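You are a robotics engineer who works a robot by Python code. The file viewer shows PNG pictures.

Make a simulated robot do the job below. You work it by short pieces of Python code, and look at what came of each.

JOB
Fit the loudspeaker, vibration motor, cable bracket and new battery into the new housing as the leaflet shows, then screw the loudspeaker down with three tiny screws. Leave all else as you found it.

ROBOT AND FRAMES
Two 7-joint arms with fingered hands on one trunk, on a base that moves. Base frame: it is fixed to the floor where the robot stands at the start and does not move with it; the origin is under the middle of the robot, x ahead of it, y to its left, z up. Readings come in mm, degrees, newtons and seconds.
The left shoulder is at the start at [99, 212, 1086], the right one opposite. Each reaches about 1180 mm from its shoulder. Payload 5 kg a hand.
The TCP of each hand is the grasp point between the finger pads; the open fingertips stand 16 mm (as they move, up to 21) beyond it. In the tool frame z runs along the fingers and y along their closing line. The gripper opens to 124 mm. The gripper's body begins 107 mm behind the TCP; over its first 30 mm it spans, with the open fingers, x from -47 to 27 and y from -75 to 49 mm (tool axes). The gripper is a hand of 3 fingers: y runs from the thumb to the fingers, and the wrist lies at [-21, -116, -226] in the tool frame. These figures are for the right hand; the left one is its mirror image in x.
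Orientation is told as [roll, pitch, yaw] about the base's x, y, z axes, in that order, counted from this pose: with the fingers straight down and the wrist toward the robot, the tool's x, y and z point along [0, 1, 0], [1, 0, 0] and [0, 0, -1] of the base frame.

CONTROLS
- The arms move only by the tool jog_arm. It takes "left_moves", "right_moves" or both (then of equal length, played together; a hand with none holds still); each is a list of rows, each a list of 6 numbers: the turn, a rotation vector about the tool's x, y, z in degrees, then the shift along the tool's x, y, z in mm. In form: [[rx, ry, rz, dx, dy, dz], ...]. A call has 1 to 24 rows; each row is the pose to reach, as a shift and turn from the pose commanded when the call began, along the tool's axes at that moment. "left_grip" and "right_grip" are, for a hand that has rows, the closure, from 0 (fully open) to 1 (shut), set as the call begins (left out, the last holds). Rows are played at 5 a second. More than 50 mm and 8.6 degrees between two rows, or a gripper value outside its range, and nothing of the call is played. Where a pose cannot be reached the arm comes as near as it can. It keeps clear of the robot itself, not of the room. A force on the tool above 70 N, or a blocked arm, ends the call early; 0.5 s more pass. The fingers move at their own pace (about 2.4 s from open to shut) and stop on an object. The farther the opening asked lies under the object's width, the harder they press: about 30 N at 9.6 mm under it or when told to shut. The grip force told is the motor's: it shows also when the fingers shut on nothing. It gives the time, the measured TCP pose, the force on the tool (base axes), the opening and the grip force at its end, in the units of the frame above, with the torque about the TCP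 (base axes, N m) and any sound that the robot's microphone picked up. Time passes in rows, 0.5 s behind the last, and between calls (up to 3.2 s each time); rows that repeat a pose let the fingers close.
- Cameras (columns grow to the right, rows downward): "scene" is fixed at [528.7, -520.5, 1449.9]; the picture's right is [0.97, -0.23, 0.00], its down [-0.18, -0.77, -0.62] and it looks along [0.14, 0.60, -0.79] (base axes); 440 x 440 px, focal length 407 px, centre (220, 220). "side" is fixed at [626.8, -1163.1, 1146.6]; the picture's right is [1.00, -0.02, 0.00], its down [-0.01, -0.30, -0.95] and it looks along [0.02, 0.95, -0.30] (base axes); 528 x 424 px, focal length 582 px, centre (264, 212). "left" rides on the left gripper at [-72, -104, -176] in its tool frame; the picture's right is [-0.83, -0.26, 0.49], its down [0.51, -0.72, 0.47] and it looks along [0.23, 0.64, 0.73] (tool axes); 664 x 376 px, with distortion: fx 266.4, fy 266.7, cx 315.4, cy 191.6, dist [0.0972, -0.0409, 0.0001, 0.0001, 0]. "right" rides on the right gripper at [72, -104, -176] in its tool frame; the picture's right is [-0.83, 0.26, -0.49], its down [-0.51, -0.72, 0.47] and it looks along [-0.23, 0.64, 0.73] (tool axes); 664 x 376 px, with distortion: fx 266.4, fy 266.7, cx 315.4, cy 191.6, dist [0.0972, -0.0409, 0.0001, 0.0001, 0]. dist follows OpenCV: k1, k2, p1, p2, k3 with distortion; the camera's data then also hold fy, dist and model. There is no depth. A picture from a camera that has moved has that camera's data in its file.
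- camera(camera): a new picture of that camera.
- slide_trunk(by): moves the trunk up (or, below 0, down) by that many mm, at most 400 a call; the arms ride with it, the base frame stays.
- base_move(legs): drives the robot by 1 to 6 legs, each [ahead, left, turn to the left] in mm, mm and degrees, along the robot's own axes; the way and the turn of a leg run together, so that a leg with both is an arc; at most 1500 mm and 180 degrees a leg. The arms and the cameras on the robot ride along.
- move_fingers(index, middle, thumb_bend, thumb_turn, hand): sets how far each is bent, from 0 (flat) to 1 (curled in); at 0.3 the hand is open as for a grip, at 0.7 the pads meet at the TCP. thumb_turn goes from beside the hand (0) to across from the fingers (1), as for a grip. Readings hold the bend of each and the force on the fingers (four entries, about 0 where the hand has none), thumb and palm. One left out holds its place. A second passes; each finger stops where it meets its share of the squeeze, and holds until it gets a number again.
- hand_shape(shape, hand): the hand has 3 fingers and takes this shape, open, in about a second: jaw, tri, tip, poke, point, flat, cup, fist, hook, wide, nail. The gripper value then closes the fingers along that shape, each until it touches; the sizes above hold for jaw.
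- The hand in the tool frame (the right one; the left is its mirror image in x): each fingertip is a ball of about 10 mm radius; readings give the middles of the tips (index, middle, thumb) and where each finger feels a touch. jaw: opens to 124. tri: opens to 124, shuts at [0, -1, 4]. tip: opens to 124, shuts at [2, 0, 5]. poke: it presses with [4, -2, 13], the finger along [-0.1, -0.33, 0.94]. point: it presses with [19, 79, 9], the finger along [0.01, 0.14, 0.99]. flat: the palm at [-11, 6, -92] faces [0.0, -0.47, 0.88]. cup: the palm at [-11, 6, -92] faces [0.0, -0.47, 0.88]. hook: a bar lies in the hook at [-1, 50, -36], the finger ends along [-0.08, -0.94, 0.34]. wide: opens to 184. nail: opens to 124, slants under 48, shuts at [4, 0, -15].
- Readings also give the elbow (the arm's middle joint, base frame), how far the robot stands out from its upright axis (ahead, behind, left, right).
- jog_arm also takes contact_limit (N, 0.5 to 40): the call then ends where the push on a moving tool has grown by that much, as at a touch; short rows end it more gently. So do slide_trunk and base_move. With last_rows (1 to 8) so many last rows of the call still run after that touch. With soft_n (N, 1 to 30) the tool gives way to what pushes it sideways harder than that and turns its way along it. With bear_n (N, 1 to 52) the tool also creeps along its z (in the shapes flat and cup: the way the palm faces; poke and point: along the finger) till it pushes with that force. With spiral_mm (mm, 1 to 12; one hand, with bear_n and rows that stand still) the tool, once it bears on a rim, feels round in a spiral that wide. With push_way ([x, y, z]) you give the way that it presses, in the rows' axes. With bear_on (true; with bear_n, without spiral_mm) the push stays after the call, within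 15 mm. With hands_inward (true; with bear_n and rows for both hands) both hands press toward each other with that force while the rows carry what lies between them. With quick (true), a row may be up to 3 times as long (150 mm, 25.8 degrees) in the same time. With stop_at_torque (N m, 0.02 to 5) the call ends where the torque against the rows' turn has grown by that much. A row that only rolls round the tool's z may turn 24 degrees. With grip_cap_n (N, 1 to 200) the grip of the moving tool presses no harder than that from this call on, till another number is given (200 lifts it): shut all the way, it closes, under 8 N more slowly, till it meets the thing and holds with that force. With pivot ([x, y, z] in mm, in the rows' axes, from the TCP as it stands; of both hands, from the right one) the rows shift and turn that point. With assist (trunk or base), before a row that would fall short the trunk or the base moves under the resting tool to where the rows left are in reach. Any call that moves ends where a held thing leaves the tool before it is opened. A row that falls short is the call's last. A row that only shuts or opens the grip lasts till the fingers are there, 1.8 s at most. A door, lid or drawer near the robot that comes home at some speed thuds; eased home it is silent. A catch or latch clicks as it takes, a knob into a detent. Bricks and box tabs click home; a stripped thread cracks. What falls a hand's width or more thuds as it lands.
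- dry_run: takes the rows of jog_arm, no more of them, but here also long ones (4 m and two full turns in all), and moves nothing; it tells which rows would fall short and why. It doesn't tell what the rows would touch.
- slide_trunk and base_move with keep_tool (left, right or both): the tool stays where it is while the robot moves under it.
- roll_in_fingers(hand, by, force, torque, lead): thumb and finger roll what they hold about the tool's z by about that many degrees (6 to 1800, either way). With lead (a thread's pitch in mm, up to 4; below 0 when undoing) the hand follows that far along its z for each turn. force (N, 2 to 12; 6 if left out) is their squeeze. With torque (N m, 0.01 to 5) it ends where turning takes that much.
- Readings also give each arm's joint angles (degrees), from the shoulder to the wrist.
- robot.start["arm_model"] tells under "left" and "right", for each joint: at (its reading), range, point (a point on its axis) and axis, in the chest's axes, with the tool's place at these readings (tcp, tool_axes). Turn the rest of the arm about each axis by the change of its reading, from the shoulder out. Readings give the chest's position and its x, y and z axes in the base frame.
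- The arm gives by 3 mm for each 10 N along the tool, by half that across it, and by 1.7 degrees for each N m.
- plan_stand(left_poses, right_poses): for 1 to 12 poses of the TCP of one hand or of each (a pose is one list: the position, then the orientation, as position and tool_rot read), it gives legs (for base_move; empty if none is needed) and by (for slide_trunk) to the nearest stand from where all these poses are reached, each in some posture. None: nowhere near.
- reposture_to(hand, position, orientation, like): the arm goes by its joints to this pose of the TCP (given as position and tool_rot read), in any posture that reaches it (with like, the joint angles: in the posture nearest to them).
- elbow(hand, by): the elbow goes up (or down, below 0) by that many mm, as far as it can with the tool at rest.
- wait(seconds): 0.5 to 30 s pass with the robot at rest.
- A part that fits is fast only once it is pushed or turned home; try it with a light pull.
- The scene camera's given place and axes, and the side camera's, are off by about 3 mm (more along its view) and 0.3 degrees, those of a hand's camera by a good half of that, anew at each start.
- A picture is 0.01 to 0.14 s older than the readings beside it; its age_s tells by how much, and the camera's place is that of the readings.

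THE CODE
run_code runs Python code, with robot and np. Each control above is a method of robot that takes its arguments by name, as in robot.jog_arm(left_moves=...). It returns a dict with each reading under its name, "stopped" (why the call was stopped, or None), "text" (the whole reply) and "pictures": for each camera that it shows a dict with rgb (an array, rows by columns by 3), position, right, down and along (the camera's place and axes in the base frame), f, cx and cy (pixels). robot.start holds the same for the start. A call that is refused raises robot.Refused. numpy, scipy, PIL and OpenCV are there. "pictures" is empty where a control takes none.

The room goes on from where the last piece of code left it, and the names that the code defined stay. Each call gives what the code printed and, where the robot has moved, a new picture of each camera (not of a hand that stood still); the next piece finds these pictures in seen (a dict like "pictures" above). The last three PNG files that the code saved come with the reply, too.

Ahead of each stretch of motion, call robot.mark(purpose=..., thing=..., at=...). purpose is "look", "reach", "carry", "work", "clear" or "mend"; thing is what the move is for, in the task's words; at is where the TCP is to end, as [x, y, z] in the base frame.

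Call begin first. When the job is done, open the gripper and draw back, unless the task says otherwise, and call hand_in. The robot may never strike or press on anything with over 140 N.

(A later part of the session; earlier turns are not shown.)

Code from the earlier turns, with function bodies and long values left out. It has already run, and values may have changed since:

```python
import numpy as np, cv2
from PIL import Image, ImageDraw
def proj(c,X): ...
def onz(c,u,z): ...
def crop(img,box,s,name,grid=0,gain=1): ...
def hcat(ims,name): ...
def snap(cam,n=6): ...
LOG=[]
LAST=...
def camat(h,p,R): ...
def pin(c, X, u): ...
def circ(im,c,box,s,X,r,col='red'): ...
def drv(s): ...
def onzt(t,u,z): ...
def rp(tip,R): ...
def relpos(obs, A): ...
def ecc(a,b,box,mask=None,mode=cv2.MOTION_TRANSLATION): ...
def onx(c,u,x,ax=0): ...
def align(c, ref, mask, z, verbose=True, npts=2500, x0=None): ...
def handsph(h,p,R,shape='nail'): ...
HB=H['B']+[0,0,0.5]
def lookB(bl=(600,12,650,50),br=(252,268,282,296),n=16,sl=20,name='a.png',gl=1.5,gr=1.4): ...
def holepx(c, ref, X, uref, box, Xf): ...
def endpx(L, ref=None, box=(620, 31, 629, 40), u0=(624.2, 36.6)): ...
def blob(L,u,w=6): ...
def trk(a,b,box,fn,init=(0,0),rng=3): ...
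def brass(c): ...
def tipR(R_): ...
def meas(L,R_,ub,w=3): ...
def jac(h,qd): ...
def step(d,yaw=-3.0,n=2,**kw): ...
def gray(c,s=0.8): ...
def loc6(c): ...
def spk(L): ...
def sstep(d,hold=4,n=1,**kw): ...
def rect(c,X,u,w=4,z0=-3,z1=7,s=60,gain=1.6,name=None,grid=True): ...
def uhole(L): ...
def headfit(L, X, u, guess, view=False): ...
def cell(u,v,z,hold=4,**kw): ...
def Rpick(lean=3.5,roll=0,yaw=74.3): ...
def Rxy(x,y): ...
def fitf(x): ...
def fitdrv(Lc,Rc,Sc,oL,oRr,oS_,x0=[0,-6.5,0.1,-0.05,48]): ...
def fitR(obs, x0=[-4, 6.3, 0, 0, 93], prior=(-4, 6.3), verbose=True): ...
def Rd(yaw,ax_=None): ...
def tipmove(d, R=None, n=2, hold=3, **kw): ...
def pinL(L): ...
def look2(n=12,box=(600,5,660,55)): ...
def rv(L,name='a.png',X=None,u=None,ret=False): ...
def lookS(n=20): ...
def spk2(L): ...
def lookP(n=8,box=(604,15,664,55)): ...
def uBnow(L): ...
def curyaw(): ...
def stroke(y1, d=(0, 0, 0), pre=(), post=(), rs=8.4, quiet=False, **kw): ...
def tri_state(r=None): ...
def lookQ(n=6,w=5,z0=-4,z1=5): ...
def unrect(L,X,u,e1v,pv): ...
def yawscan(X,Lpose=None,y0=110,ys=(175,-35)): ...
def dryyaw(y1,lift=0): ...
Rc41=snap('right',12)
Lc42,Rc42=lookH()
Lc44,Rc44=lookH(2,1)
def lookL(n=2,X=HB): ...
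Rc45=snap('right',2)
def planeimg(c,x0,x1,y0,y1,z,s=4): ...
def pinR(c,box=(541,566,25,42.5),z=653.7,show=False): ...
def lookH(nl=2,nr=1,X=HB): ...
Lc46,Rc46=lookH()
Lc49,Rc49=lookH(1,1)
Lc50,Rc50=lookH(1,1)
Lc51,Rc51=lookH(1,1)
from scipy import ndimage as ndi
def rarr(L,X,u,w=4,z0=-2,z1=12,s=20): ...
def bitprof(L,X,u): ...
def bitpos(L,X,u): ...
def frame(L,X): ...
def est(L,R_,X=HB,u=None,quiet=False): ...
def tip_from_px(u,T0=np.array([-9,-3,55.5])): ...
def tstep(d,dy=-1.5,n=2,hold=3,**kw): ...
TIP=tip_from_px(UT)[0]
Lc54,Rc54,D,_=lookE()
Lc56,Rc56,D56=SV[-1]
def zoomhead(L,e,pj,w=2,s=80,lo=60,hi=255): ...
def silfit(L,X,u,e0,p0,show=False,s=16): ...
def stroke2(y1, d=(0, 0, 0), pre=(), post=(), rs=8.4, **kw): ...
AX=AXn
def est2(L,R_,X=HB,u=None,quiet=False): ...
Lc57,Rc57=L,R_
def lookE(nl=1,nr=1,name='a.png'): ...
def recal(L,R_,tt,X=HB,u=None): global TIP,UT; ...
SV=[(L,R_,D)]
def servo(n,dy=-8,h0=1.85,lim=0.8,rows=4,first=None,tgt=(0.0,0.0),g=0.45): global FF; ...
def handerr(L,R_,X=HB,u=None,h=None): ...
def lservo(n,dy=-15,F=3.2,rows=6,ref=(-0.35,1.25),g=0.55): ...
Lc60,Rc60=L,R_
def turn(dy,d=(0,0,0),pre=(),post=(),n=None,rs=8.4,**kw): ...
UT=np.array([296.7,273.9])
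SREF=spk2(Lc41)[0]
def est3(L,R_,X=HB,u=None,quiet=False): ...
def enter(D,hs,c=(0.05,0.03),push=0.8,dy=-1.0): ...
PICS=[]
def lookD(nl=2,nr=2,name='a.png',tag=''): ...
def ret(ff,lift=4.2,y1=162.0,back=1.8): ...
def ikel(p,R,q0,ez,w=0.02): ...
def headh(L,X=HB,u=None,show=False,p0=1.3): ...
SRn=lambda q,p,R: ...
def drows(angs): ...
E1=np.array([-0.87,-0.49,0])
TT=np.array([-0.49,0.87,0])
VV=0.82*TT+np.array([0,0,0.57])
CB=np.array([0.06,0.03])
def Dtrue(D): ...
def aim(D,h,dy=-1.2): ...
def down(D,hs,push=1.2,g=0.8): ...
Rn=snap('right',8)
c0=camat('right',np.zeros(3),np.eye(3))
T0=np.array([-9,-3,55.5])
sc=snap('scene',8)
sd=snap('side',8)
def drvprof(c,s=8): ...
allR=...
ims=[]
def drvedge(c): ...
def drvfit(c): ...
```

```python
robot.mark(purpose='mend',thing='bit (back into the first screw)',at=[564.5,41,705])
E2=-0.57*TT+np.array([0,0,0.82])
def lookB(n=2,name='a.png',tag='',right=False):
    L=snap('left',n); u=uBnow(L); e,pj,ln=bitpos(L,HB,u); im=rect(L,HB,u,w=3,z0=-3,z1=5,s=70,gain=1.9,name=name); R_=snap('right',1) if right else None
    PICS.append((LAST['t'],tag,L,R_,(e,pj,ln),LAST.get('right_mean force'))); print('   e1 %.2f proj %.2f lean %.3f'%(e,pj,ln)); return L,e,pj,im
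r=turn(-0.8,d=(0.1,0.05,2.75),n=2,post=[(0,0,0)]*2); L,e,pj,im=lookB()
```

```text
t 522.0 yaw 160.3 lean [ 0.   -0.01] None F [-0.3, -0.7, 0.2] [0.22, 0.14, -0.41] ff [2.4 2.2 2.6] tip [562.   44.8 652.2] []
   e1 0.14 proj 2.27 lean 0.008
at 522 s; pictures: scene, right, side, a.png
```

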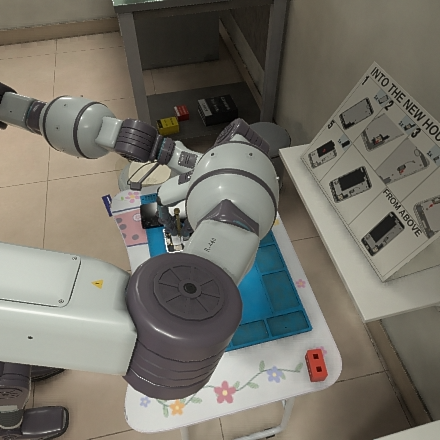

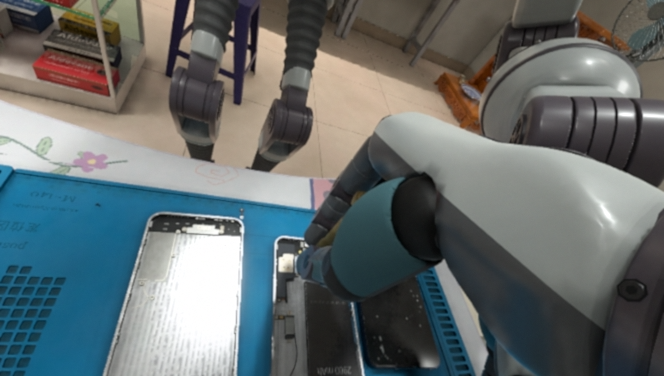

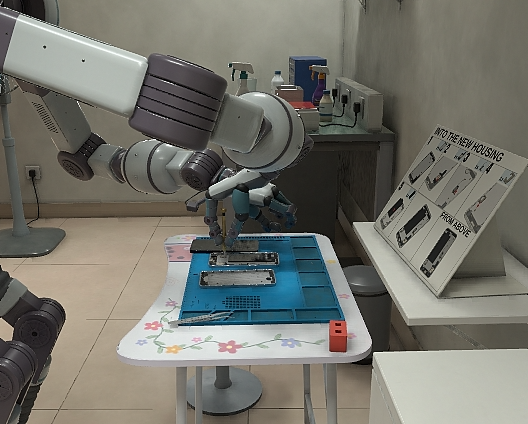

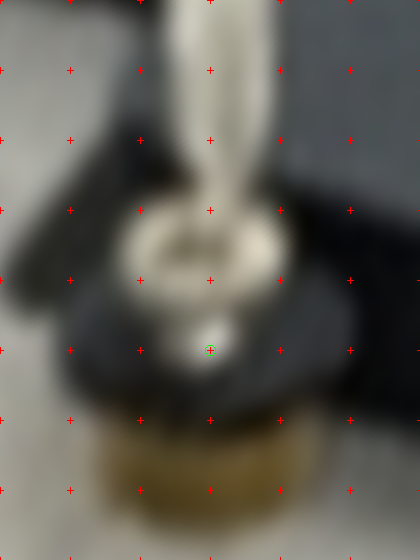

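```python
d=-2.0*VV-0.2*E1-0.25*E2; print(d)
r=turn(-1.0,d=d,n=2,post=[(0,0,0)]*2); L,e,pj,im=lookB()
```

```text
[ 0.91 -1.2  -1.34]
t 522.9 yaw 159.2 lean [ 0.   -0.01] None F [0.1, -0.3, 0.2] [-0.08, 0.22, -0.19] ff [2.5 2.3 2.6] tip [563.3  46.  651.4] []
   e1 -0.79 proj 1.27 lean -0.004
at 523 s; pictures: scene, side, a.png
```

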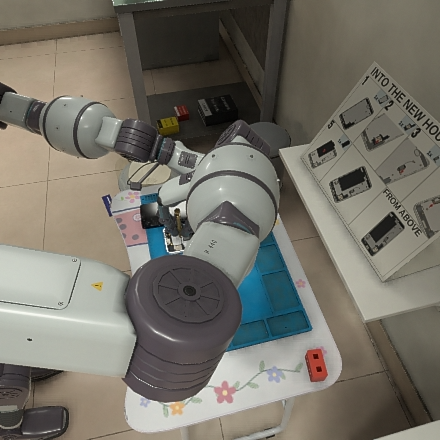

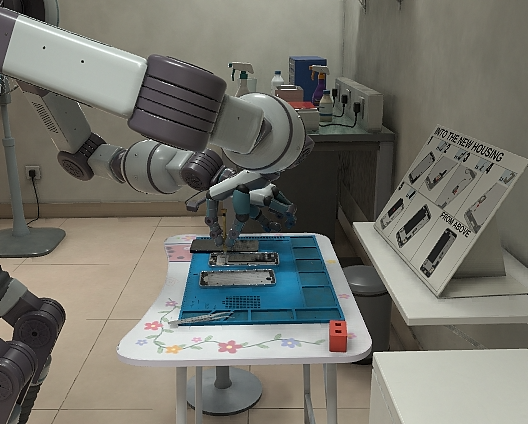

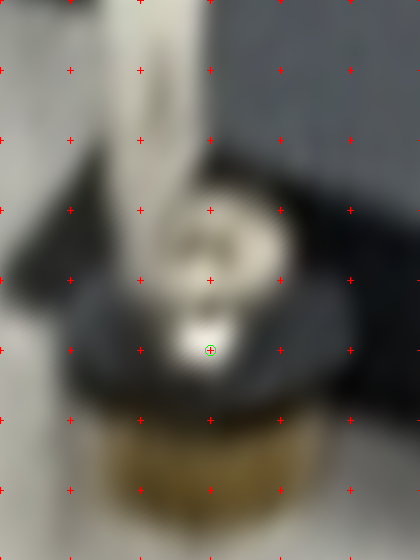

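```python
TB=1.75
L,R_,D,im=lookD(1,2,name=None); print(Dtrue(D).round(2))
ims=[]
for k in range(3):
    Dt=Dtrue(D); er=Dt[:2]-CB
    if np.hypot(*er)<0.3: break
    g=0.9 if k==0 else 0.7
    r=turn(-0.5,pre=[(0,0,max(3.4-Dt[2],0)*0.8)] if Dt[2]<2.9 else [],d=(-g*er[0],-g*er[1],(3.4-Dt[2])*(0.2 if Dt[2]<2.9 else 0.7)),n=1,post=[(0,0,0)]*2); L,R_,D,im=lookD(2,2,name=None); ims.append(im); print(Dtrue(D).round(2))
hcat(ims,'a.png')
```

```text
e1 -0.79 proj 1.27 lean -0.004 | t -0.78 h 1.01 xy [ 1.07 -0.28] res [-0.47 -0.68] 0.95 spk [-0.08 -0.14]
[0.22 1.25 2.22]
t 523.8 yaw 158.7 lean [-0.   -0.01] None F [0.1, 0.7, 0.0] [-0.13, -0.07, -0.57] ff [2.4 2.3 2.6] tip [562.3  43.6 651.6] []
e1 0.43 proj 2.97 lean 0.012 | t -1.79 h 2.37 xy [ 0.52 -1.76] res [-0.38 -0.54] 0.96 spk [-0.14 -0.13]
[-0.34 -0.24  3.59]
t 524.5 yaw 158.1 lean [ 0.   -0.01] None F [0.0, 0.2, -0.3] [-0.01, -0.32, -0.13] ff [2.4 2.3 2.7] tip [562.3  43.7 651.5] []
e1 0.35 proj 2.82 lean 0.009 | t -1.75 h 2.22 xy [ 0.56 -1.69] res [-0.46 -0.65] 0.96 spk [-0.17 -0.12]
[-0.29 -0.17  3.44]
t 525.3 yaw 157.7 lean [-0.   -0.01] None F [0.5, 0.2, 0.4] [-0.2, -0.11, -0.28] ff [2.4 2.1 2.6] tip [563.8  43.3 651.3] []
e1 -0.42 proj 3.12 lean 0.002 | t -2.50 h 2.06 xy [ 1.6  -1.96] res [-0.44 -0.61] 0.97 spk [-0.24 -0.1 ]
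[ 0.75 -0.43  3.28]
at 525 s; pictures: scene, side, a.png
```

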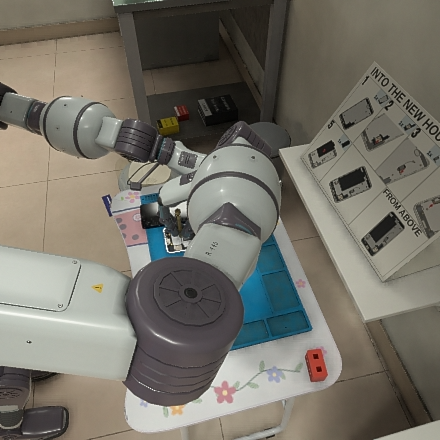

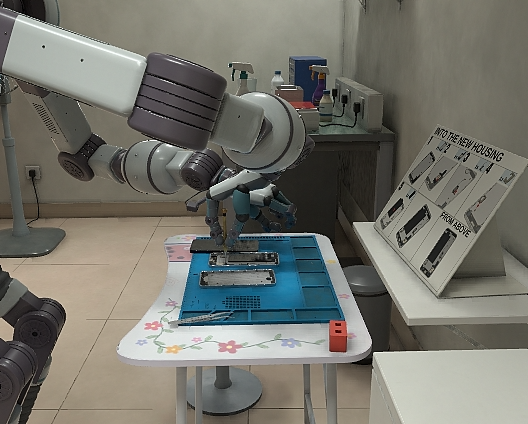

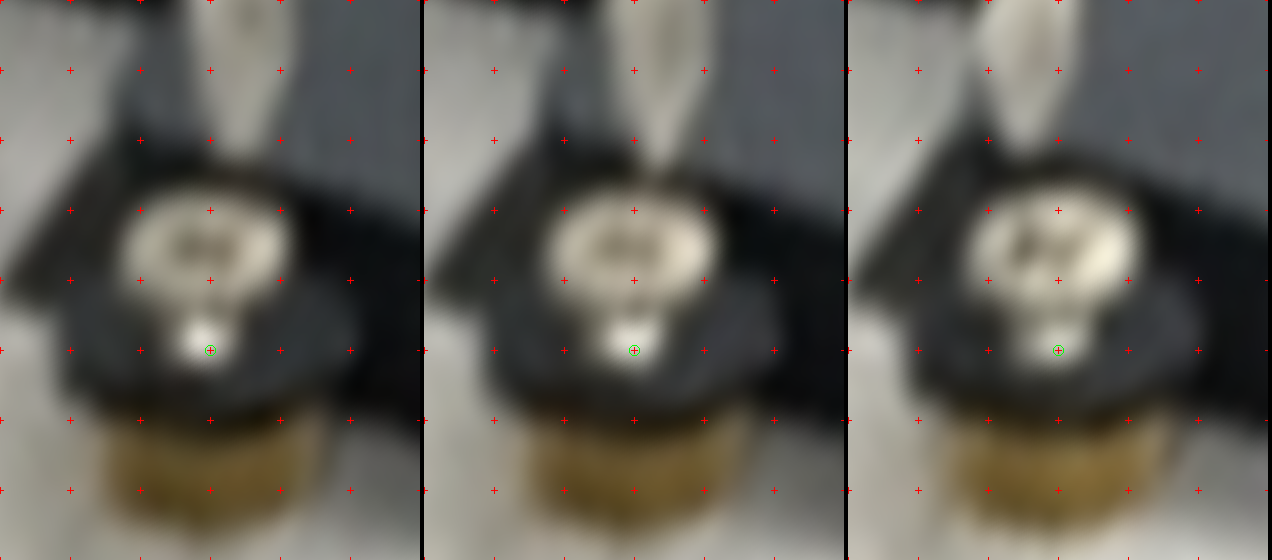

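```python
def centre(D,hov,tol=0.45,nmax=4,first_dy=-0.5):
    ims=[]
    for k in range(nmax):
        Dt=Dtrue(D); er=Dt[:2]-CB
        if np.hypot(*er)<tol and Dt[2]<hov+0.9: break
        g=0.95 if np.hypot(*er)>1.2 else 0.8
        r=turn(first_dy,pre=[(0,0,(hov-Dt[2])*0.8)] if Dt[2]<hov-0.5 else [],d=(-g*er[0],-g*er[1],(hov-Dt[2])*(0.2 if Dt[2]<hov-0.5 else 0.8)),n=1 if abs(Dt[2]-hov)<2 else 2,post=[(0,0,0)]*2)
        L,R_,D,im=lookD(2,2,name=None); ims.append(im); print('   true',Dtrue(D).round(2))
    return D,ims,np.hypot(*(Dtrue(D)[:2]-CB))<tol
D,ims,ok=centre(D,3.3)
if ok:
    r=down(D,1.45,push=0.9,g=0); L,R_,D,im=lookD(2,2,name=None,tag='entered'); ims.append(im); print(Dtrue(D).round(2))
hcat(ims,'a.png')
```

```text
t 526.0 yaw 157.2 lean [-0.   -0.01] None F [0.1, -0.9, 0.4] [0.06, -0.14, -0.28] ff [2.4 2.1 2.6] tip [562.6  42.9 652.3] []
e1 0.27 proj 2.97 lean 0.011 | t -1.96 h 2.25 xy [ 0.74 -1.84] res [-0.46 -0.63] 0.96 spk [-0.15 -0.15]
   true [-0.12 -0.32  3.47]
t 527.3 yaw 157.2 lean [-0.   -0.01] None F [0.2, -0.2, 1.7] [-0.08, 0.32, 2.05] ff [2.4 2.3 2.7] tip [563.3  43.5 649.6] []
e1 0.36 proj 2.07 lean 0.005 | t -2.09 h 1.07 xy [ 0.73 -1.99] res [-0.4  -0.54] 0.96 spk [-0.13 -0.14]
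[-0.13 -0.47  2.28]
at 527 s; pictures: scene, side, a.png
```

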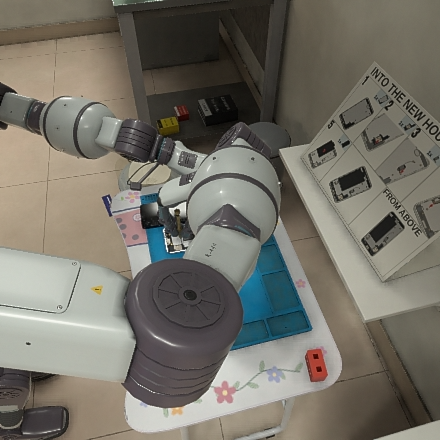

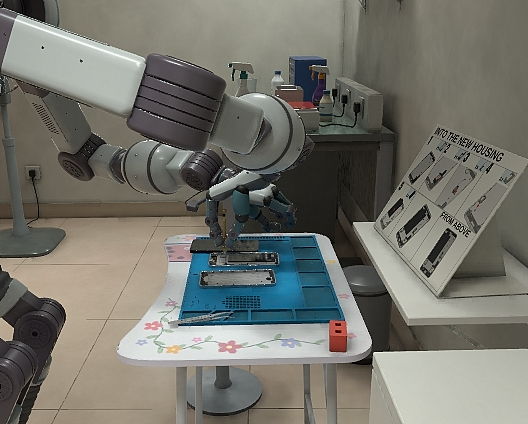

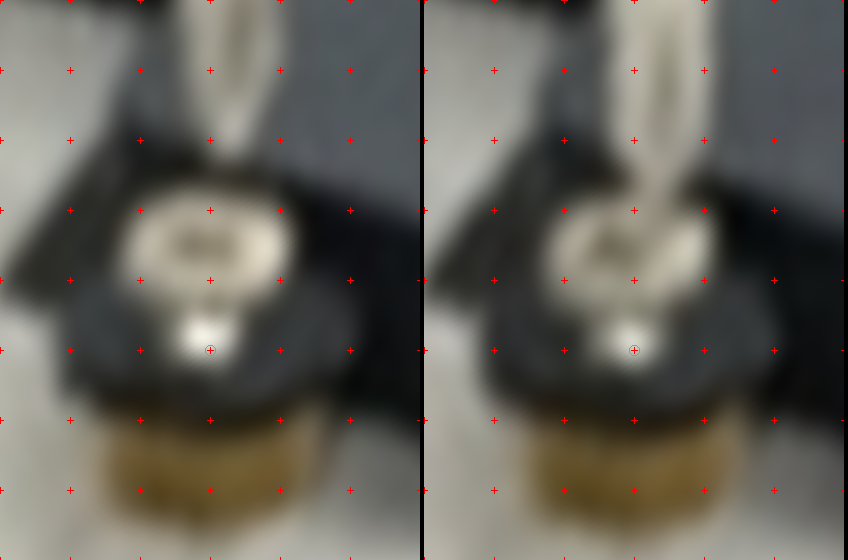

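```python
TB=2.05
d=-1.2*E1; r=turn(-8,d=d,n=4,post=[(0,0,0)]*2,bear_n=1.5); L,R_,D,im=lookD(2,2,tag='swept'); print(Dtrue(D).round(2))
```

```text
t 528.7 yaw 149.3 lean [-0.   -0.01] None F [0.4, 0.9, -0.8] [0.25, 0.26, -0.39] ff [2.4 2.2 2.7] tip [563.6  44.9 649.1] []
e1 -1.32 proj 1.52 lean -0.005 | t -2.13 h 0.37 xy [ 2.21 -1.19] res [-0.7  -0.76] 0.97 spk [-0.09 -0.15]
[1.2 0.6 1.8]
at 529 s; pictures: scene, right, side, a.png
```

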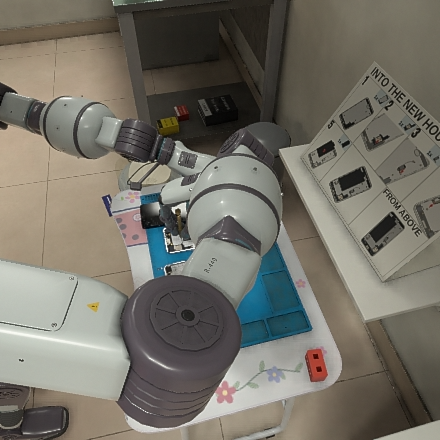

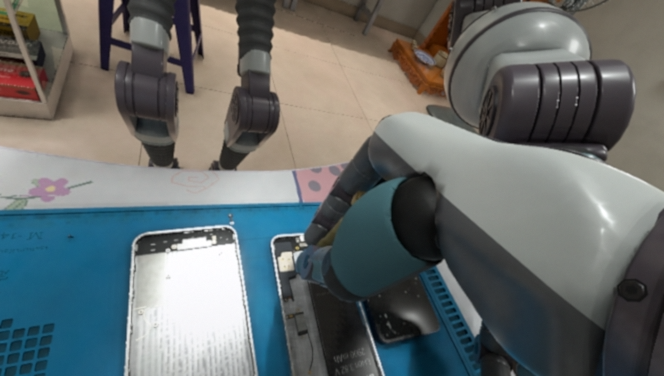

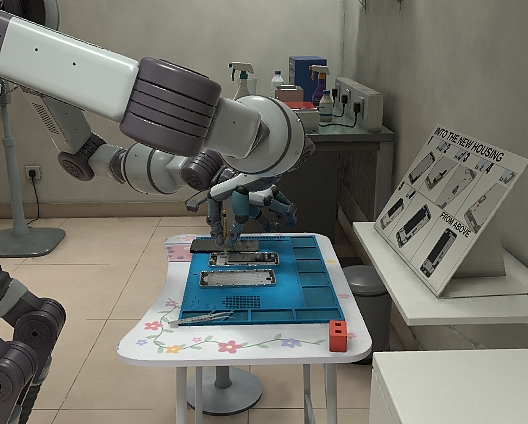

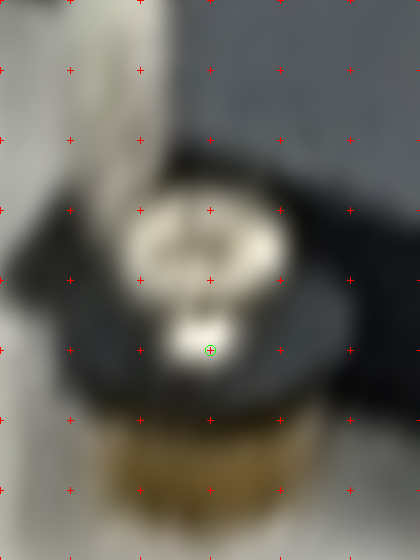

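```python
def recess(Ls,X=HB,us=None,hs=1.95,c0=(-0.06,),show=False):
    data=[]
    for i,L in enumerate(Ls):
        u=uBnow(L) if us is None else us[i]; c=pin(L,X,u); e1,t,se=frame(L,X); C=X+c0[0]*e1+np.array([0,0,hs]); uc=proj(c,C)
        J=np.array([proj(c,C+e1)-uc,proj(c,C+t)-uc]).T; Ji=np.linalg.inv(J)
        xs,ys=np.meshgrid(np.arange(int(uc[0])-7,int(uc[0])+9),np.arange(int(uc[1])-7,int(uc[1])+9)); px=np.c_[xs.ravel(),ys.ravel()].astype(float)
        w=(px-uc)@Ji.T; m=np.hypot(*w.T)<0.95; g=np.asarray(L['rgb'],float).mean(2)[ys.ravel(),xs.ravel()][m]; data.append((px[m],uc,J,g/np.percentile(g,80),w[m]))
    gx=np.arange(-1.2,1.201,0.06); GX,GY=np.meshgrid(gx,gx); G=np.c_[GX.ravel(),GY.ravel()]; inh=np.hypot(*G.T)<1.17; G=G[inh]
    out=[]
    for ang in np.arange(0,90,5):
        a=np.radians(ang); p_=abs(G@[np.cos(a),np.sin(a)]); q_=abs(G@[-np.sin(a),np.cos(a)]); cr=(((p_<0.68)&(q_<0.17))|((q_<0.68)&(p_<0.17))|(p_+q_<0.45)).astype(float); tot=0
        for px,uc,J,g,w in data:
            best=9e9; U=uc+G@J.T
            for ox in (-0.4,-0.2,0,0.2,0.4):
                for oy in (-0.4,-0.2,0,0.2,0.4):
                    K=np.exp(-((px[:,None,0]-U[None,:,0]-ox)**2+(px[:,None,1]-U[None,:,1]-oy)**2)/(2*0.65**2)); K/=K.sum(1).max()
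                    A=np.c_[np.ones(len(g)),K.sum(1),K@cr,w[:,0],w[:,1]]; k=np.linalg.lstsq(A,g,rcond=None)[0]; best=min(best,np.mean((A@k-g)**2))
            tot+=best
        out.append(tot/len(data))
    out=np.array(out); an=np.radians(np.arange(0,90,5)*4); z=-(out*np.exp(1j*an)).sum(); return round(np.degrees(np.angle(z))/4%90,1),round(float(abs(z)/out.sum()),2)
print('first',recess([Lc60],hs=2.03))
for p_ in PICS: print(p_[0],p_[1],recess([p_[2]]))
```

```text
first (np.float64(8.2), 0.25)
511.8 behind (np.float64(57.5), 0.25)
517.1  (np.float64(59.9), 0.14)
519.0  (np.float64(56.3), 0.28)
519.8  (np.float64(52.5), 0.33)
521.1 entered (np.float64(70.5), 0.01)
522.0  (np.float64(52.4), 0.26)
522.9  (np.float64(52.6), 0.11)
522.9  (np.float64(53.2), 0.1)
523.8  (np.float64(50.0), 0.34)
524.5  (np.float64(51.7), 0.31)
525.3  (np.float64(58.0), 0.2)
526.0  (np.float64(46.5), 0.35)
527.3 entered (np.float64(59.1), 0.21)
528.7 swept (np.float64(61.0), 0.25)
at 529 s; pictures: none, as the robot has not moved
```

```python
def recal3(L,R_,tt,X=HB,u=None):
    global UT,TIP,TB
    u=uBnow(L) if u is None else u; e,pj,ln=bitpos(L,X,u); d,q=pinR(R_); d['position']=d['position']+np.r_[spk2(L)[0]-SREF,0]; e1,t,se=frame(L,X); ce=np.sqrt(1-se*se)
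    UT=proj(d,X+e*e1+tt*t+np.array([0,0,(pj+se*tt)/ce])); TB=0; print('UT',UT.round(2),tip_from_px(UT)[0].round(1),tip_from_px(UT,np.array([-9,-3,55.5])-2.5*AX)[0].round(1))
p_=[p for p in PICS if p[0]==526.0][0]; recal3(p_[2],p_[3],0.1)
TIP=tip_from_px(UT,np.array([-9,-3,55.5])-2.5*AX)[0]; print(TIP)
robot.mark(purpose='mend',thing='bit (back into the first screw)',at=[562,42,706])
D=est3(L,R_)
r=turn(119.7-curyaw(),pre=[(0,0,1.9)],d=(CB[0]-D[0],CB[1]-D[1],0),post=[(0,0,0)]*2); L,R_,D,im=lookD(2,2); print(D.round(2))
```

```text
UT [299.37 272.9 ] [-12.3   0.8  55.6] [-11.9   0.9  53.1]
[-11.93   0.92  53.08]
e1 -1.32 proj 1.52 lean -0.005 | t -0.15 h 1.74 xy [1.22 0.53] res [0.03 0.03] 0.97 spk [-0.09 -0.15]
t 530.3 yaw 119.4 lean [-0.01 -0.01] None F [0.0, -0.5, -0.1] [0.46, 0.6, -0.19] ff [2.5 2.4 2.6] tip [562.6  45.7 652.7] []
e1 0.53 proj 2.12 lean 0.011 | t 0.05 h 2.62 xy [-0.49 -0.22] res [0. 0.] 0.96 spk [-0.03 -0.09]
[-0.49 -0.22  2.62]
at 530 s; pictures: scene, right, side, a.png
```

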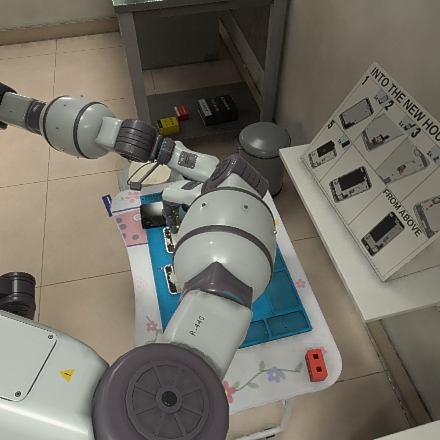

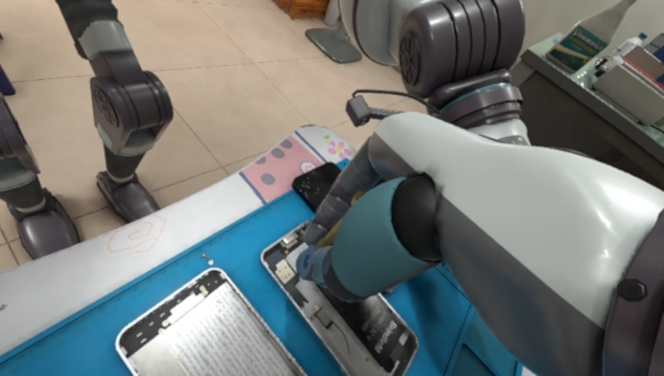

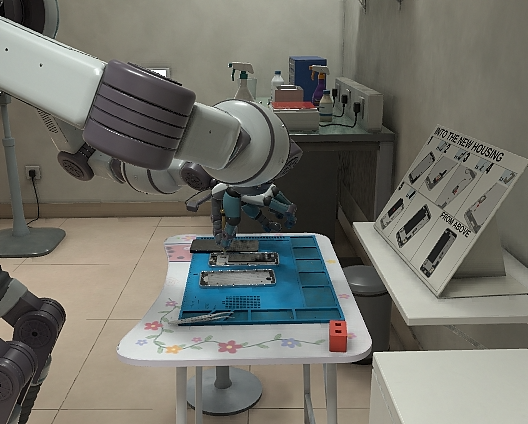

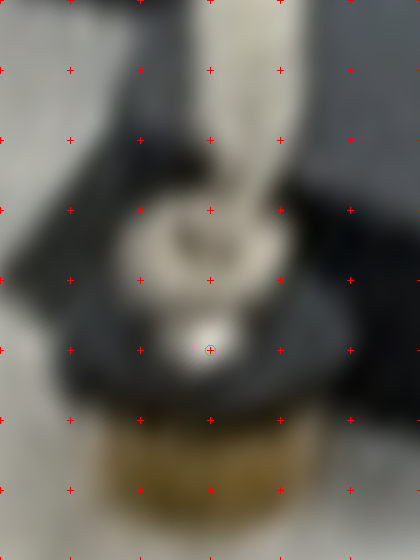

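```python
robot.mark(purpose='work',thing='first screw (drive it home)',at=[562,42,704])
D,ims,ok=centre(D,3.2,tol=0.35)
if ok:
    r=down(D,1.45,push=0.7,g=0); L,R_,D,im=lookD(2,2,name=None,tag='entered'); ims.append(im)
hcat(ims,'a.png')
```

```text
t 531.2 yaw 118.9 lean [-0.   -0.02] None F [0.8, -0.5, -0.7] [-0.35, -0.11, -0.41] ff [2.5 2.4 2.6] tip [562.5  45.5 652.7] []
e1 0.40 proj 2.27 lean 0.010 | t 0.26 h 2.94 xy [-0.47  0.02] res [0.07 0.03] 0.96 spk [-0.09 -0.08]
   true [-0.47  0.02  2.94]
t 531.9 yaw 118.4 lean [-0.01 -0.01] None F [-0.1, -0.3, 0.5] [0.09, 0.25, -0.55] ff [2.5 2.4 2.5] tip [564.3  45.1 653.8] []
e1 -0.46 proj 3.52 lean 0.004 | t -0.49 h 3.95 xy [ 0.64 -0.2 ] res [0.01 0.01] 0.96 spk [-0.09 -0.13]
   true [ 0.64 -0.2   3.95]
t 532.6 yaw 117.9 lean [-0.01 -0.01] None F [0.7, 0.3, 0.3] [0.49, -0.12, -0.46] ff [2.5 2.3 2.7] tip [562.9  46.6 654.5] []
e1 0.16 proj 1.92 lean 0.007 | t 0.43 h 2.64 xy [-0.36  0.3 ] res [0.02 0.01] 0.96 spk [-0.09 -0.11]
   true [-0.36  0.3   2.64]
t 533.5 yaw 117.5 lean [-0.01 -0.01] None F [0.7, 0.7, -0.1] [-0.11, -0.19, 0.35] ff [2.5 2.4 2.6] tip [562.9  46.7 655.3] []
e1 0.10 proj 2.97 lean 0.007 | t 0.21 h 3.77 xy [-0.2   0.13] res [0.01 0.  ] 0.96 spk [-0.05 -0.1 ]
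   true [-0.2   0.13  3.77]
t 534.8 yaw 117.5 lean [-0.01 -0.01] None F [-0.3, 0.9, 1.0] [-0.17, 0.15, 1.69] ff [2.5 2.3 2.7] tip [563.2  46.7 650.9] []
e1 -0.08 proj 1.22 lean -0.002 | t 0.16 h 1.60 xy [-0.01  0.17] res [0.25 0.1 ] 0.96 spk [-0.08 -0.13]
at 535 s; pictures: scene, side
```

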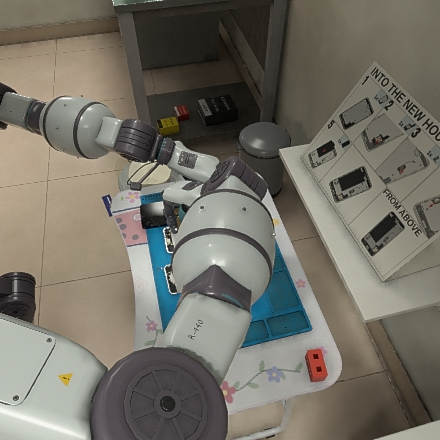

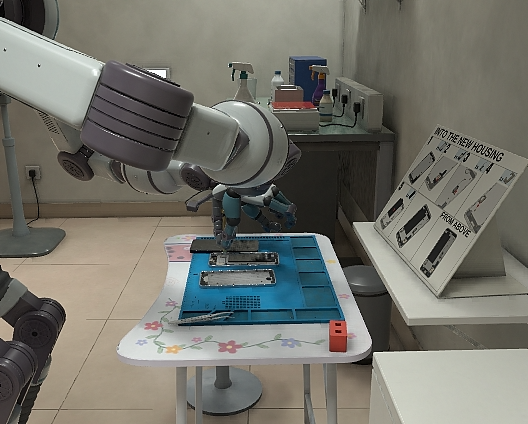

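```python
r=turn(-25-curyaw(),d=(0.3,0,0),post=[(0,0,0)],bear_n=2.0)
L,R_,D,im=lookD(2,1,tag='end'); print(silfit(L,HB,uBnow(L),-0.1,1.2)[0].round(2),headh(L)); tri_state()
d,q=pinR(R_); print(proj(d,HB+[0.05,0.03,1.3]),onz(d,UT,HB[2]+1.2)-HB,r['right_elbow'],r['right_joint angles'])
```

```text
t 538.7 yaw -24.9 lean [-0.    0.02] None F [-1.0, -1.0, 2.9] None ff [2.6 2.5 2.8] tip [562.2  46.6 650.6] []
e1 -0.16 proj 0.87 lean -0.023 | t 1.52 h 2.12 xy [-0.62  1.4 ] res [0.21 0.4 ] 0.69 spk [ 0.03 -0.17]
[-0.15  1.31 -0.06  0.11  1.24] [ 1.44  1.34 -2.61  4.05  3.95]
centre [-3.5  1.8] gaps im,mt,ti [104. 122. 134.] ff [2.6 2.5 2.8] normal [-0.17 -0.07  0.98]
[300.31 272.03] [-0.73  1.05  1.2 ] [360.3, -375.4, 838.7] [67.9, 24.1, -75.1, 121.6, 2.0, -106.7, 101.0]
at 539 s; pictures: scene, right, side, a.png
```

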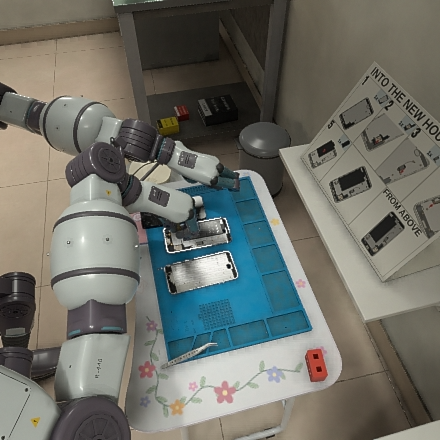

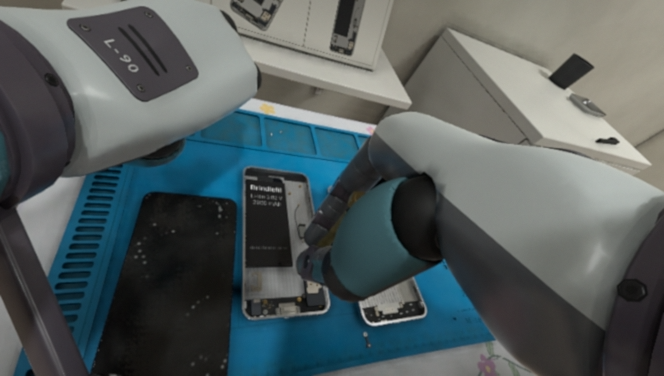

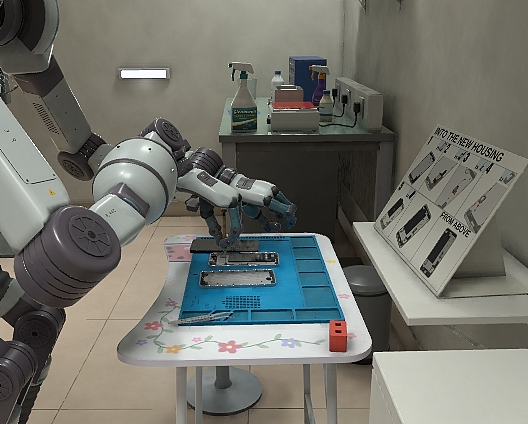

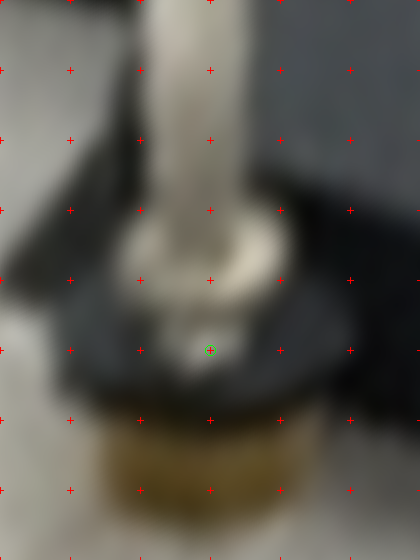

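```python
YAW=[curyaw()]
def cyaw():
    y=curyaw(); y+=360*round((YAW[0]-y)/360); return y
def turnto(y1,**kw):
    dy=y1-cyaw(); r=turn(dy,**kw); YAW[0]=y1; return r
YREL=cyaw(); print(YREL)
r=turnto(118,pre=[(0,0,3.0),(0,0,5.5)],d=(0.5,-0.8,0),post=[(0,0,0)]); L,R_,D,im=lookD(2,2,name=None,tag='mid'); print(headh(L),recess([L],hs=1.87))
r=turnto(YREL+270+1.5,post=[(0,0,0)]*1); print(r['right_elbow'],r['right_joint angles']); L,R_,D,im=lookD(2,4,tag='top')
crop(R_['rgb'],(230,210,390,350),6,'b.png',10,1.3)
```

```text
-24.858979915297176
t 543.3 yaw 118.0 lean [-0.01 -0.02] None F [-0.2, -0.8, -0.1] None ff [2.4 1.9 2.4] tip [563.5  46.6 656.3] []
e1 -0.89 proj 4.77 lean 0.018 | t -0.65 h 5.36 xy [ 1.09 -0.12] res [-0.92 -0.37] 0.96 spk [-0.15 -0.1 ]
[ 2.18  1.33 -2.68  4.86  4.01] (np.float64(53.9), 0.31)
t 547.2 yaw -113.5 lean [ 0.02 -0.  ] None F [-0.6, -0.7, -0.1] None ff [2.3 1.9 2.4] tip [563.6  44.9 654.4] []
[555.2, -215.5, 1111.9] [113.2, 4.4, -114.8, 93.8, 90.6, -104.7, -151.1]
e1 -0.94 proj 3.97 lean -0.023 | t 10.95 h 12.47 xy [-4.65  9.96] res [-0.31  0.41] 0.07 spk [-0.03  0.14]
at 547 s; pictures: scene, right, side, a.png, b.png
```

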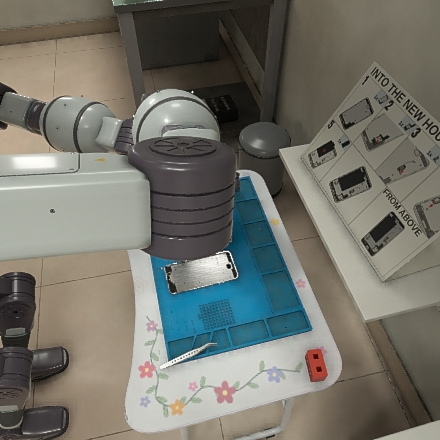

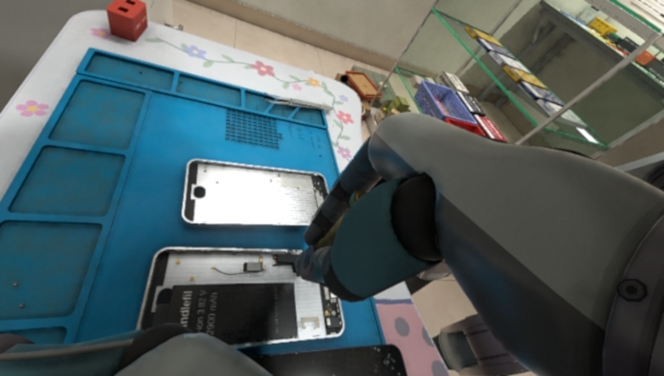

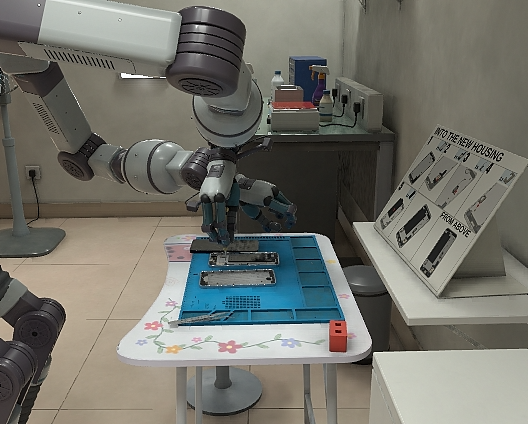

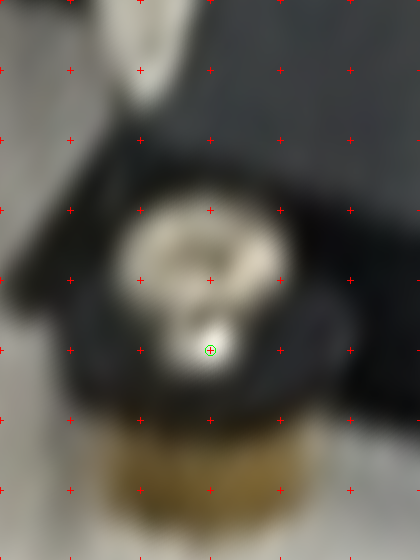

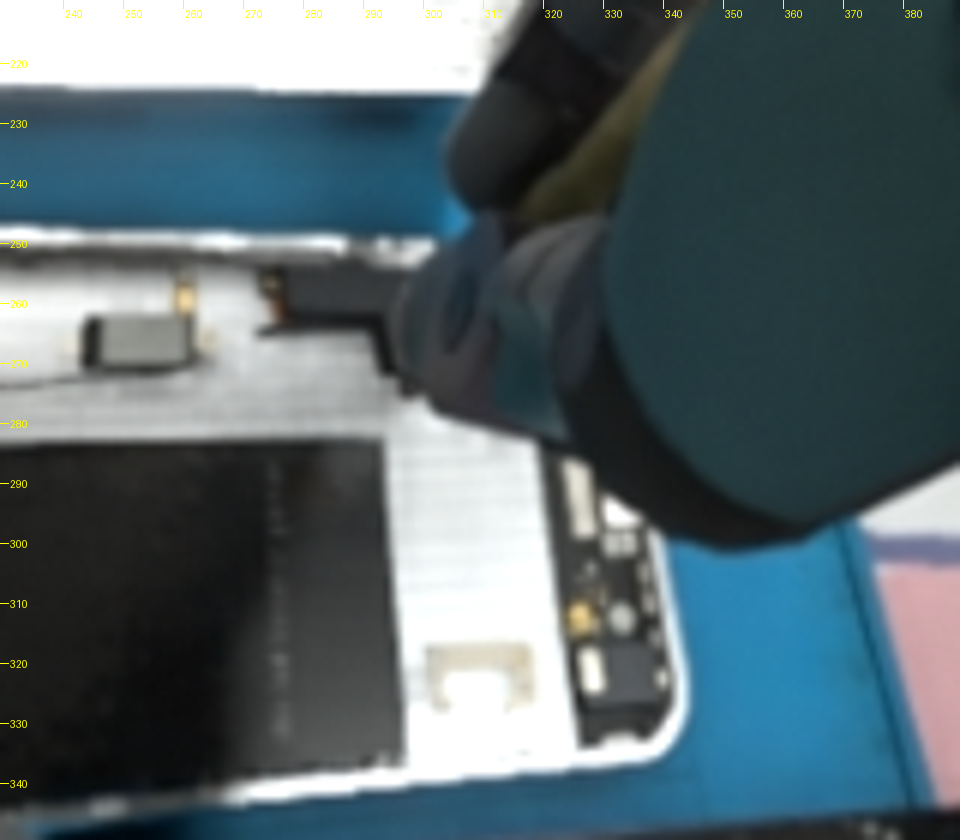

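```python
print([(p[0],p[1]) for p in PICS])
Lt=snap('left',6); print(headh(Lt),recess([Lt],hs=1.9))
def bitimg(L,s=60):
    e,pj,ln=bitpos(L,HB,uBnow(L)); I,a,b=rarr(L,HB,uBnow(L),w=5,z0=-2,z1=12,s=s); i=int((12-pj-5)*s); j=int((e+5-1.5)*s); J=I[max(i,0):i+6*s,j:j+3*s].mean(2)
    lo,hi=np.percentile(J,45)*0.8,np.percentile(J,99.5); return Image.fromarray(np.clip((J-lo)/(hi-lo)*255,0,255).astype(np.uint8)).convert('RGB')
sel=[p for p in PICS if p[0] in (519.8,526.0,531.9,533.5,534.8,538.7,543.3,547.2)]
ims=[bitimg(Lc60)]+[bitimg(p[2]) for p in sel]
for im,t in zip(ims,[484]+[p[0] for p in sel]): ImageDraw.Draw(im).text((2,2),str(t),fill='red')
hcat(ims,'a.png')
for l in LOG[-8:]: print(l['t'],l['right_ft_torque'],l['right_fingertips'],l['right_finger forces'])
print(r['text'][-900:])
```

```text
[(511.8, 'behind'), (517.1, ''), (519.0, ''), (519.8, ''), (521.1, 'entered'), (522.0, ''), (522.9, ''), (522.9, ''), (523.8, ''), (524.5, ''), (525.3, ''), (526.0, ''), (527.3, 'entered'), (528.7, 'swept'), (530.3, ''), (531.2, ''), (531.9, ''), (532.6, ''), (533.5, ''), (534.8, 'entered'), (538.7, 'end'), (543.3, 'mid'), (547.2, 'top')]
[ 2.12  1.28 -2.69  4.81  3.97] (np.float64(59.6), 0.15)
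531.2 [0.01, -0.01, 0.05] [[2.9, 13.5, 4.8], [-16.0, 5.9, 1.9], [0.6, -10.8, 2.7]] [2.5, 2.4, 0.0, 0.1, 2.6, 0.1]
531.9 [0.0, 0.01, -0.02] [[2.9, 13.5, 4.8], [-16.0, 5.9, 1.9], [0.6, -10.8, 2.7]] [2.5, 2.4, 0.0, 0.1, 2.5, 0.0]
532.6 [0.03, 0.01, -0.01] [[2.9, 13.5, 4.8], [-16.0, 5.9, 1.9], [0.6, -10.8, 2.7]] [2.5, 2.3, 0.0, 0.1, 2.7, 0.0]
533.5 [-0.03, 0.01, 0.0] [[2.9, 13.5, 4.8], [-16.0, 5.9, 1.9], [0.6, -10.8, 2.7]] [2.5, 2.4, 0.0, 0.0, 2.6, 0.0]
534.8 [0.02, -0.01, -0.01] [[2.9, 13.5, 4.8], [-16.0, 5.9, 1.9], [0.6, -10.8, 2.7]] [2.5, 2.3, 0.0, 0.0, 2.7, 0.0]
538.7 [-0.03, -0.03, 0.02] [[2.9, 13.5, 4.8], [-15.9, 5.0, 1.0], [0.6, -10.8, 2.7]] [2.6, 2.5, 0.0, 0.0, 2.8, 0.1]
543.3 [0.0, -0.04, 0.02] [[2.9, 13.5, 4.8], [-16.8, 4.8, 1.9], [0.6, -10.8, 2.7]] [2.4, 1.9, 0.0, 0.0, 2.4, 0.0]
547.2 [-0.01, 0.03, 0.0] [[2.9, 13.5, 4.8], [-16.8, 4.8, 1.9], [0.6, -10.8, 2.7]] [2.3, 1.9, 0.0, 0.0, 2.4, 0.1]
.7]
left_elbow: [141.3, 491.0, 806.1]
right_position: [568.3, 46.6, 708.6]
right_tool_rot: [8.9, -2.7, -113.8]
right_wrist_force: [-0.6, -0.7, -0.1]
right_ft_torque: [-0.01, 0.03, 0.0]
right_width: 8.3
right_grasp_force: 3.3
right_shape: fingers
right_bend: [0.68, 0.72, 0.69, 1.0]
right_finger forces: [2.3, 1.9, 0.0, 0.0, 2.4, 0.1]
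right_fingertips: [[2.9, 13.5, 4.8], [-16.8, 4.8, 1.9], [0.6, -10.8, 2.7]]
right_touch: [[-1.4, 5.8, 3.8], [-8.0, 3.5, 2.3], [-2.4, -1.9, 3.1]]
right_joint angles: [113.2, 4.4, -114.8, 93.8, 90.6, -104.7, -151.1]
right_elbow: [555.2, -215.5, 1111.9]
right joints allow a turn about the tool's z of: [270.0, -30.0]
trunk travel left (down, up): [-385.0, 179.0]
robot x, y, heading: [3.0, -4.3, -0.1]
stands out: [736.0, 276.0, 586.0, 296.0]
chest position: [63.4, -0.7, 1199.9]
chest axes: [[0.8602, 0.0001, -0.5099], [0.0001, 1.0, 0.0003], [0.5099, -0.0003, 0.8602]]
at 547 s; pictures: a.png
```

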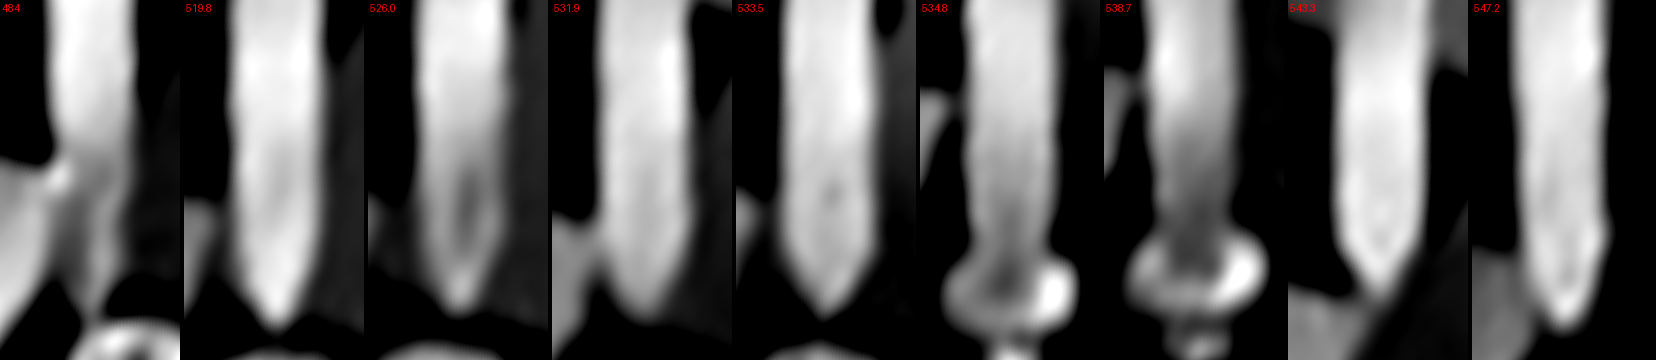

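```python
CFG={}
def pinR2(c,cfg):
    box,z=cfg['box'],cfg['z']; A=planeimg(cfg['ref'],*box,z).mean(2); d=dict(c); d['position']=np.array(c['position'],float)+cfg.get('off',0)
    f=lambda I:(lambda g:(g-g.mean())/g.std())(np.log(np.maximum(I,0)+15)).astype(np.float32)
    for it in range(3):
        m=4 if it==0 else 1.0
        B=planeimg(d,box[0]-m,box[1]+m,box[2]-m,box[3]+m,z).mean(2)
        M=cv2.matchTemplate(f(B),f(A),cv2.TM_CCOEFF_NORMED); i,j=np.unravel_index(M.argmax(),M.shape); sp=lambda a,b,c_:.5*(a-c_)/(a-2*b+c_)
        di=sp(M[i-1,j],M[i,j],M[i+1,j]) if 0<i<M.shape[0]-1 else 0; dj=sp(M[i,j-1],M[i,j],M[i,j+1]) if 0<j<M.shape[1]-1 else 0
        d['position']=d['position']-np.array([(j+dj)/4-m,(i+di)/4-m,0])
    return d,round(float(M.max()),2)
def setref(L,R_,tt,box,z=652.5,X=HB,ufn=uBnow):
    e,pj,ln=bitpos(L,X,ufn(L)); e1,t,se=frame(L,X); ce=np.sqrt(1-se*se); Pt=X+e*e1+tt*t+np.array([0,0,(pj+se*tt)/ce])
    ref=pin(R_,Pt,UT); return dict(ref=ref,box=box,z=z,X=X,ufn=ufn,UT=UT.copy(),off=ref['position']-R_['position'])
def est4(L,R_,cfg,quiet=False):
    X=cfg['X']; e,pj,ln=bitpos(L,X,cfg['ufn'](L)); d,q=pinR2(R_,cfg); e1,t,se=frame(L,X); ce=np.sqrt(1-se*se)
    P0=X+e*e1+pj/ce*np.array([0,0,1.]); v=ce*t+np.array([0,0,se])
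    a=proj(d,P0); b=proj(d,P0+v)-a; s=(cfg['UT']-a)@b/(b@b); res=cfg['UT']-(a+s*b); D=P0+s*v-X
    if not quiet: print('   e1 %.2f proj %.2f lean %.3f | t %.2f h %.2f xy'%(e,pj,ln,D@t,D[2]),D[:2].round(2),'res',res.round(2),q)
    return D
def lookD(nl=2,nr=2,name='a.png',tag=''):
    L=snap('left',nl); R_=snap('right',nr); D=est4(L,R_,CFG); im=rect(L,CFG['X'],CFG['ufn'](L),w=3,z0=-3,z1=5,s=50,gain=1.9,name=name); PICS.append((LAST['t'],tag,L,R_,D,LAST.get('right_mean force'))); return L,R_,D,im
Rt=snap('right',6); CFG=setref(Lt,Rt,0.0,(570,604,27,70)); TB=0; D=est4(Lt,Rt,CFG); print(CFG['off'])
Image.fromarray(np.clip(planeimg(CFG['ref'],560,610,20,75,652.5,10),0,255).astype(np.uint8)[::-1]).save('b.png')
D,ims,ok=centre(D,3.6,tol=0.4); hcat(ims,'a.png'); print(ok,cyaw())
```

```text
e1 -0.93 proj 4.02 lean -0.024 | t -0.00 h 4.90 xy [0.81 0.46] res [ 0.01 -0.01] 1.0
[-1.18  0.49  0.27]
t 547.9 yaw -114.0 lean [0.02 0.01] None F [-0.6, 0.5, -1.3] [0.18, -0.04, -0.08] ff [2.3 2.1 2.5] tip [562.7  44.2 654.7] []
   e1 -0.42 proj 3.17 lean -0.013 | t -0.20 h 3.73 xy [0.46 0.04] res [ 0.04 -0.05] 1.0
   true [0.46 0.04 3.73]
True 245.95199924954562
at 548 s; pictures: scene, side, b.png, a.png
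```

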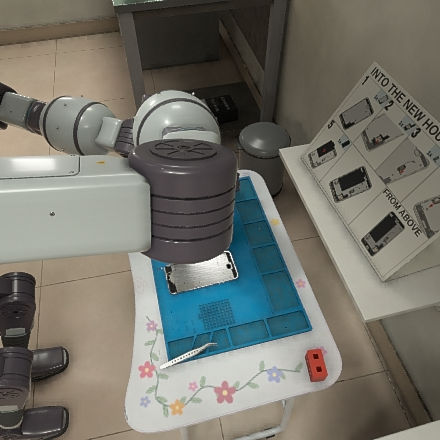

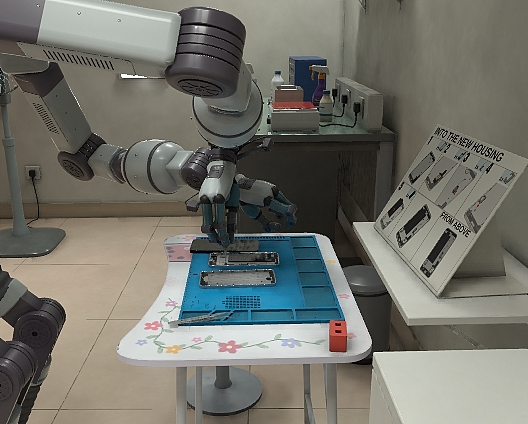

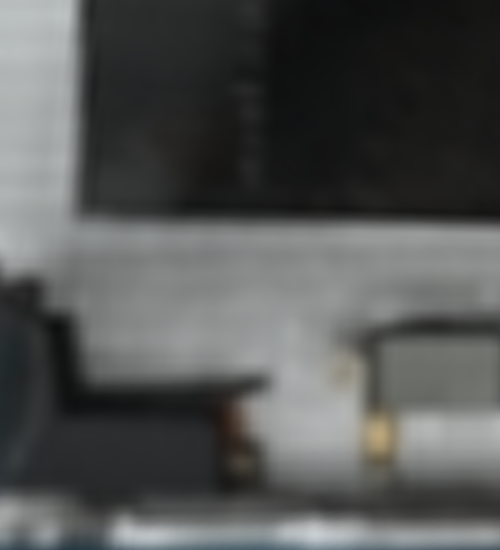

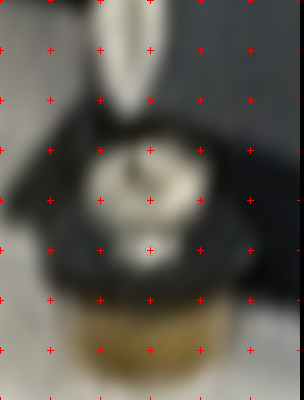

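```python
r=down(D,1.4,push=0.6,g=0); L,R_,D,im=lookD(2,2,tag='entered')
```

```text
t 549.2 yaw -114.0 lean [0.02 0.01] None F [0.3, -0.3, 2.0] [-0.03, 0.06, 2.45] ff [2.4 2.  2.7] tip [564.1  44.3 651.4] []
   e1 -0.06 proj 0.97 lean -0.025 | t -0.07 h 1.13 xy [ 0.09 -0.03] res [-0.35  0.45] 0.99
at 549 s; pictures: scene, side, a.png
```

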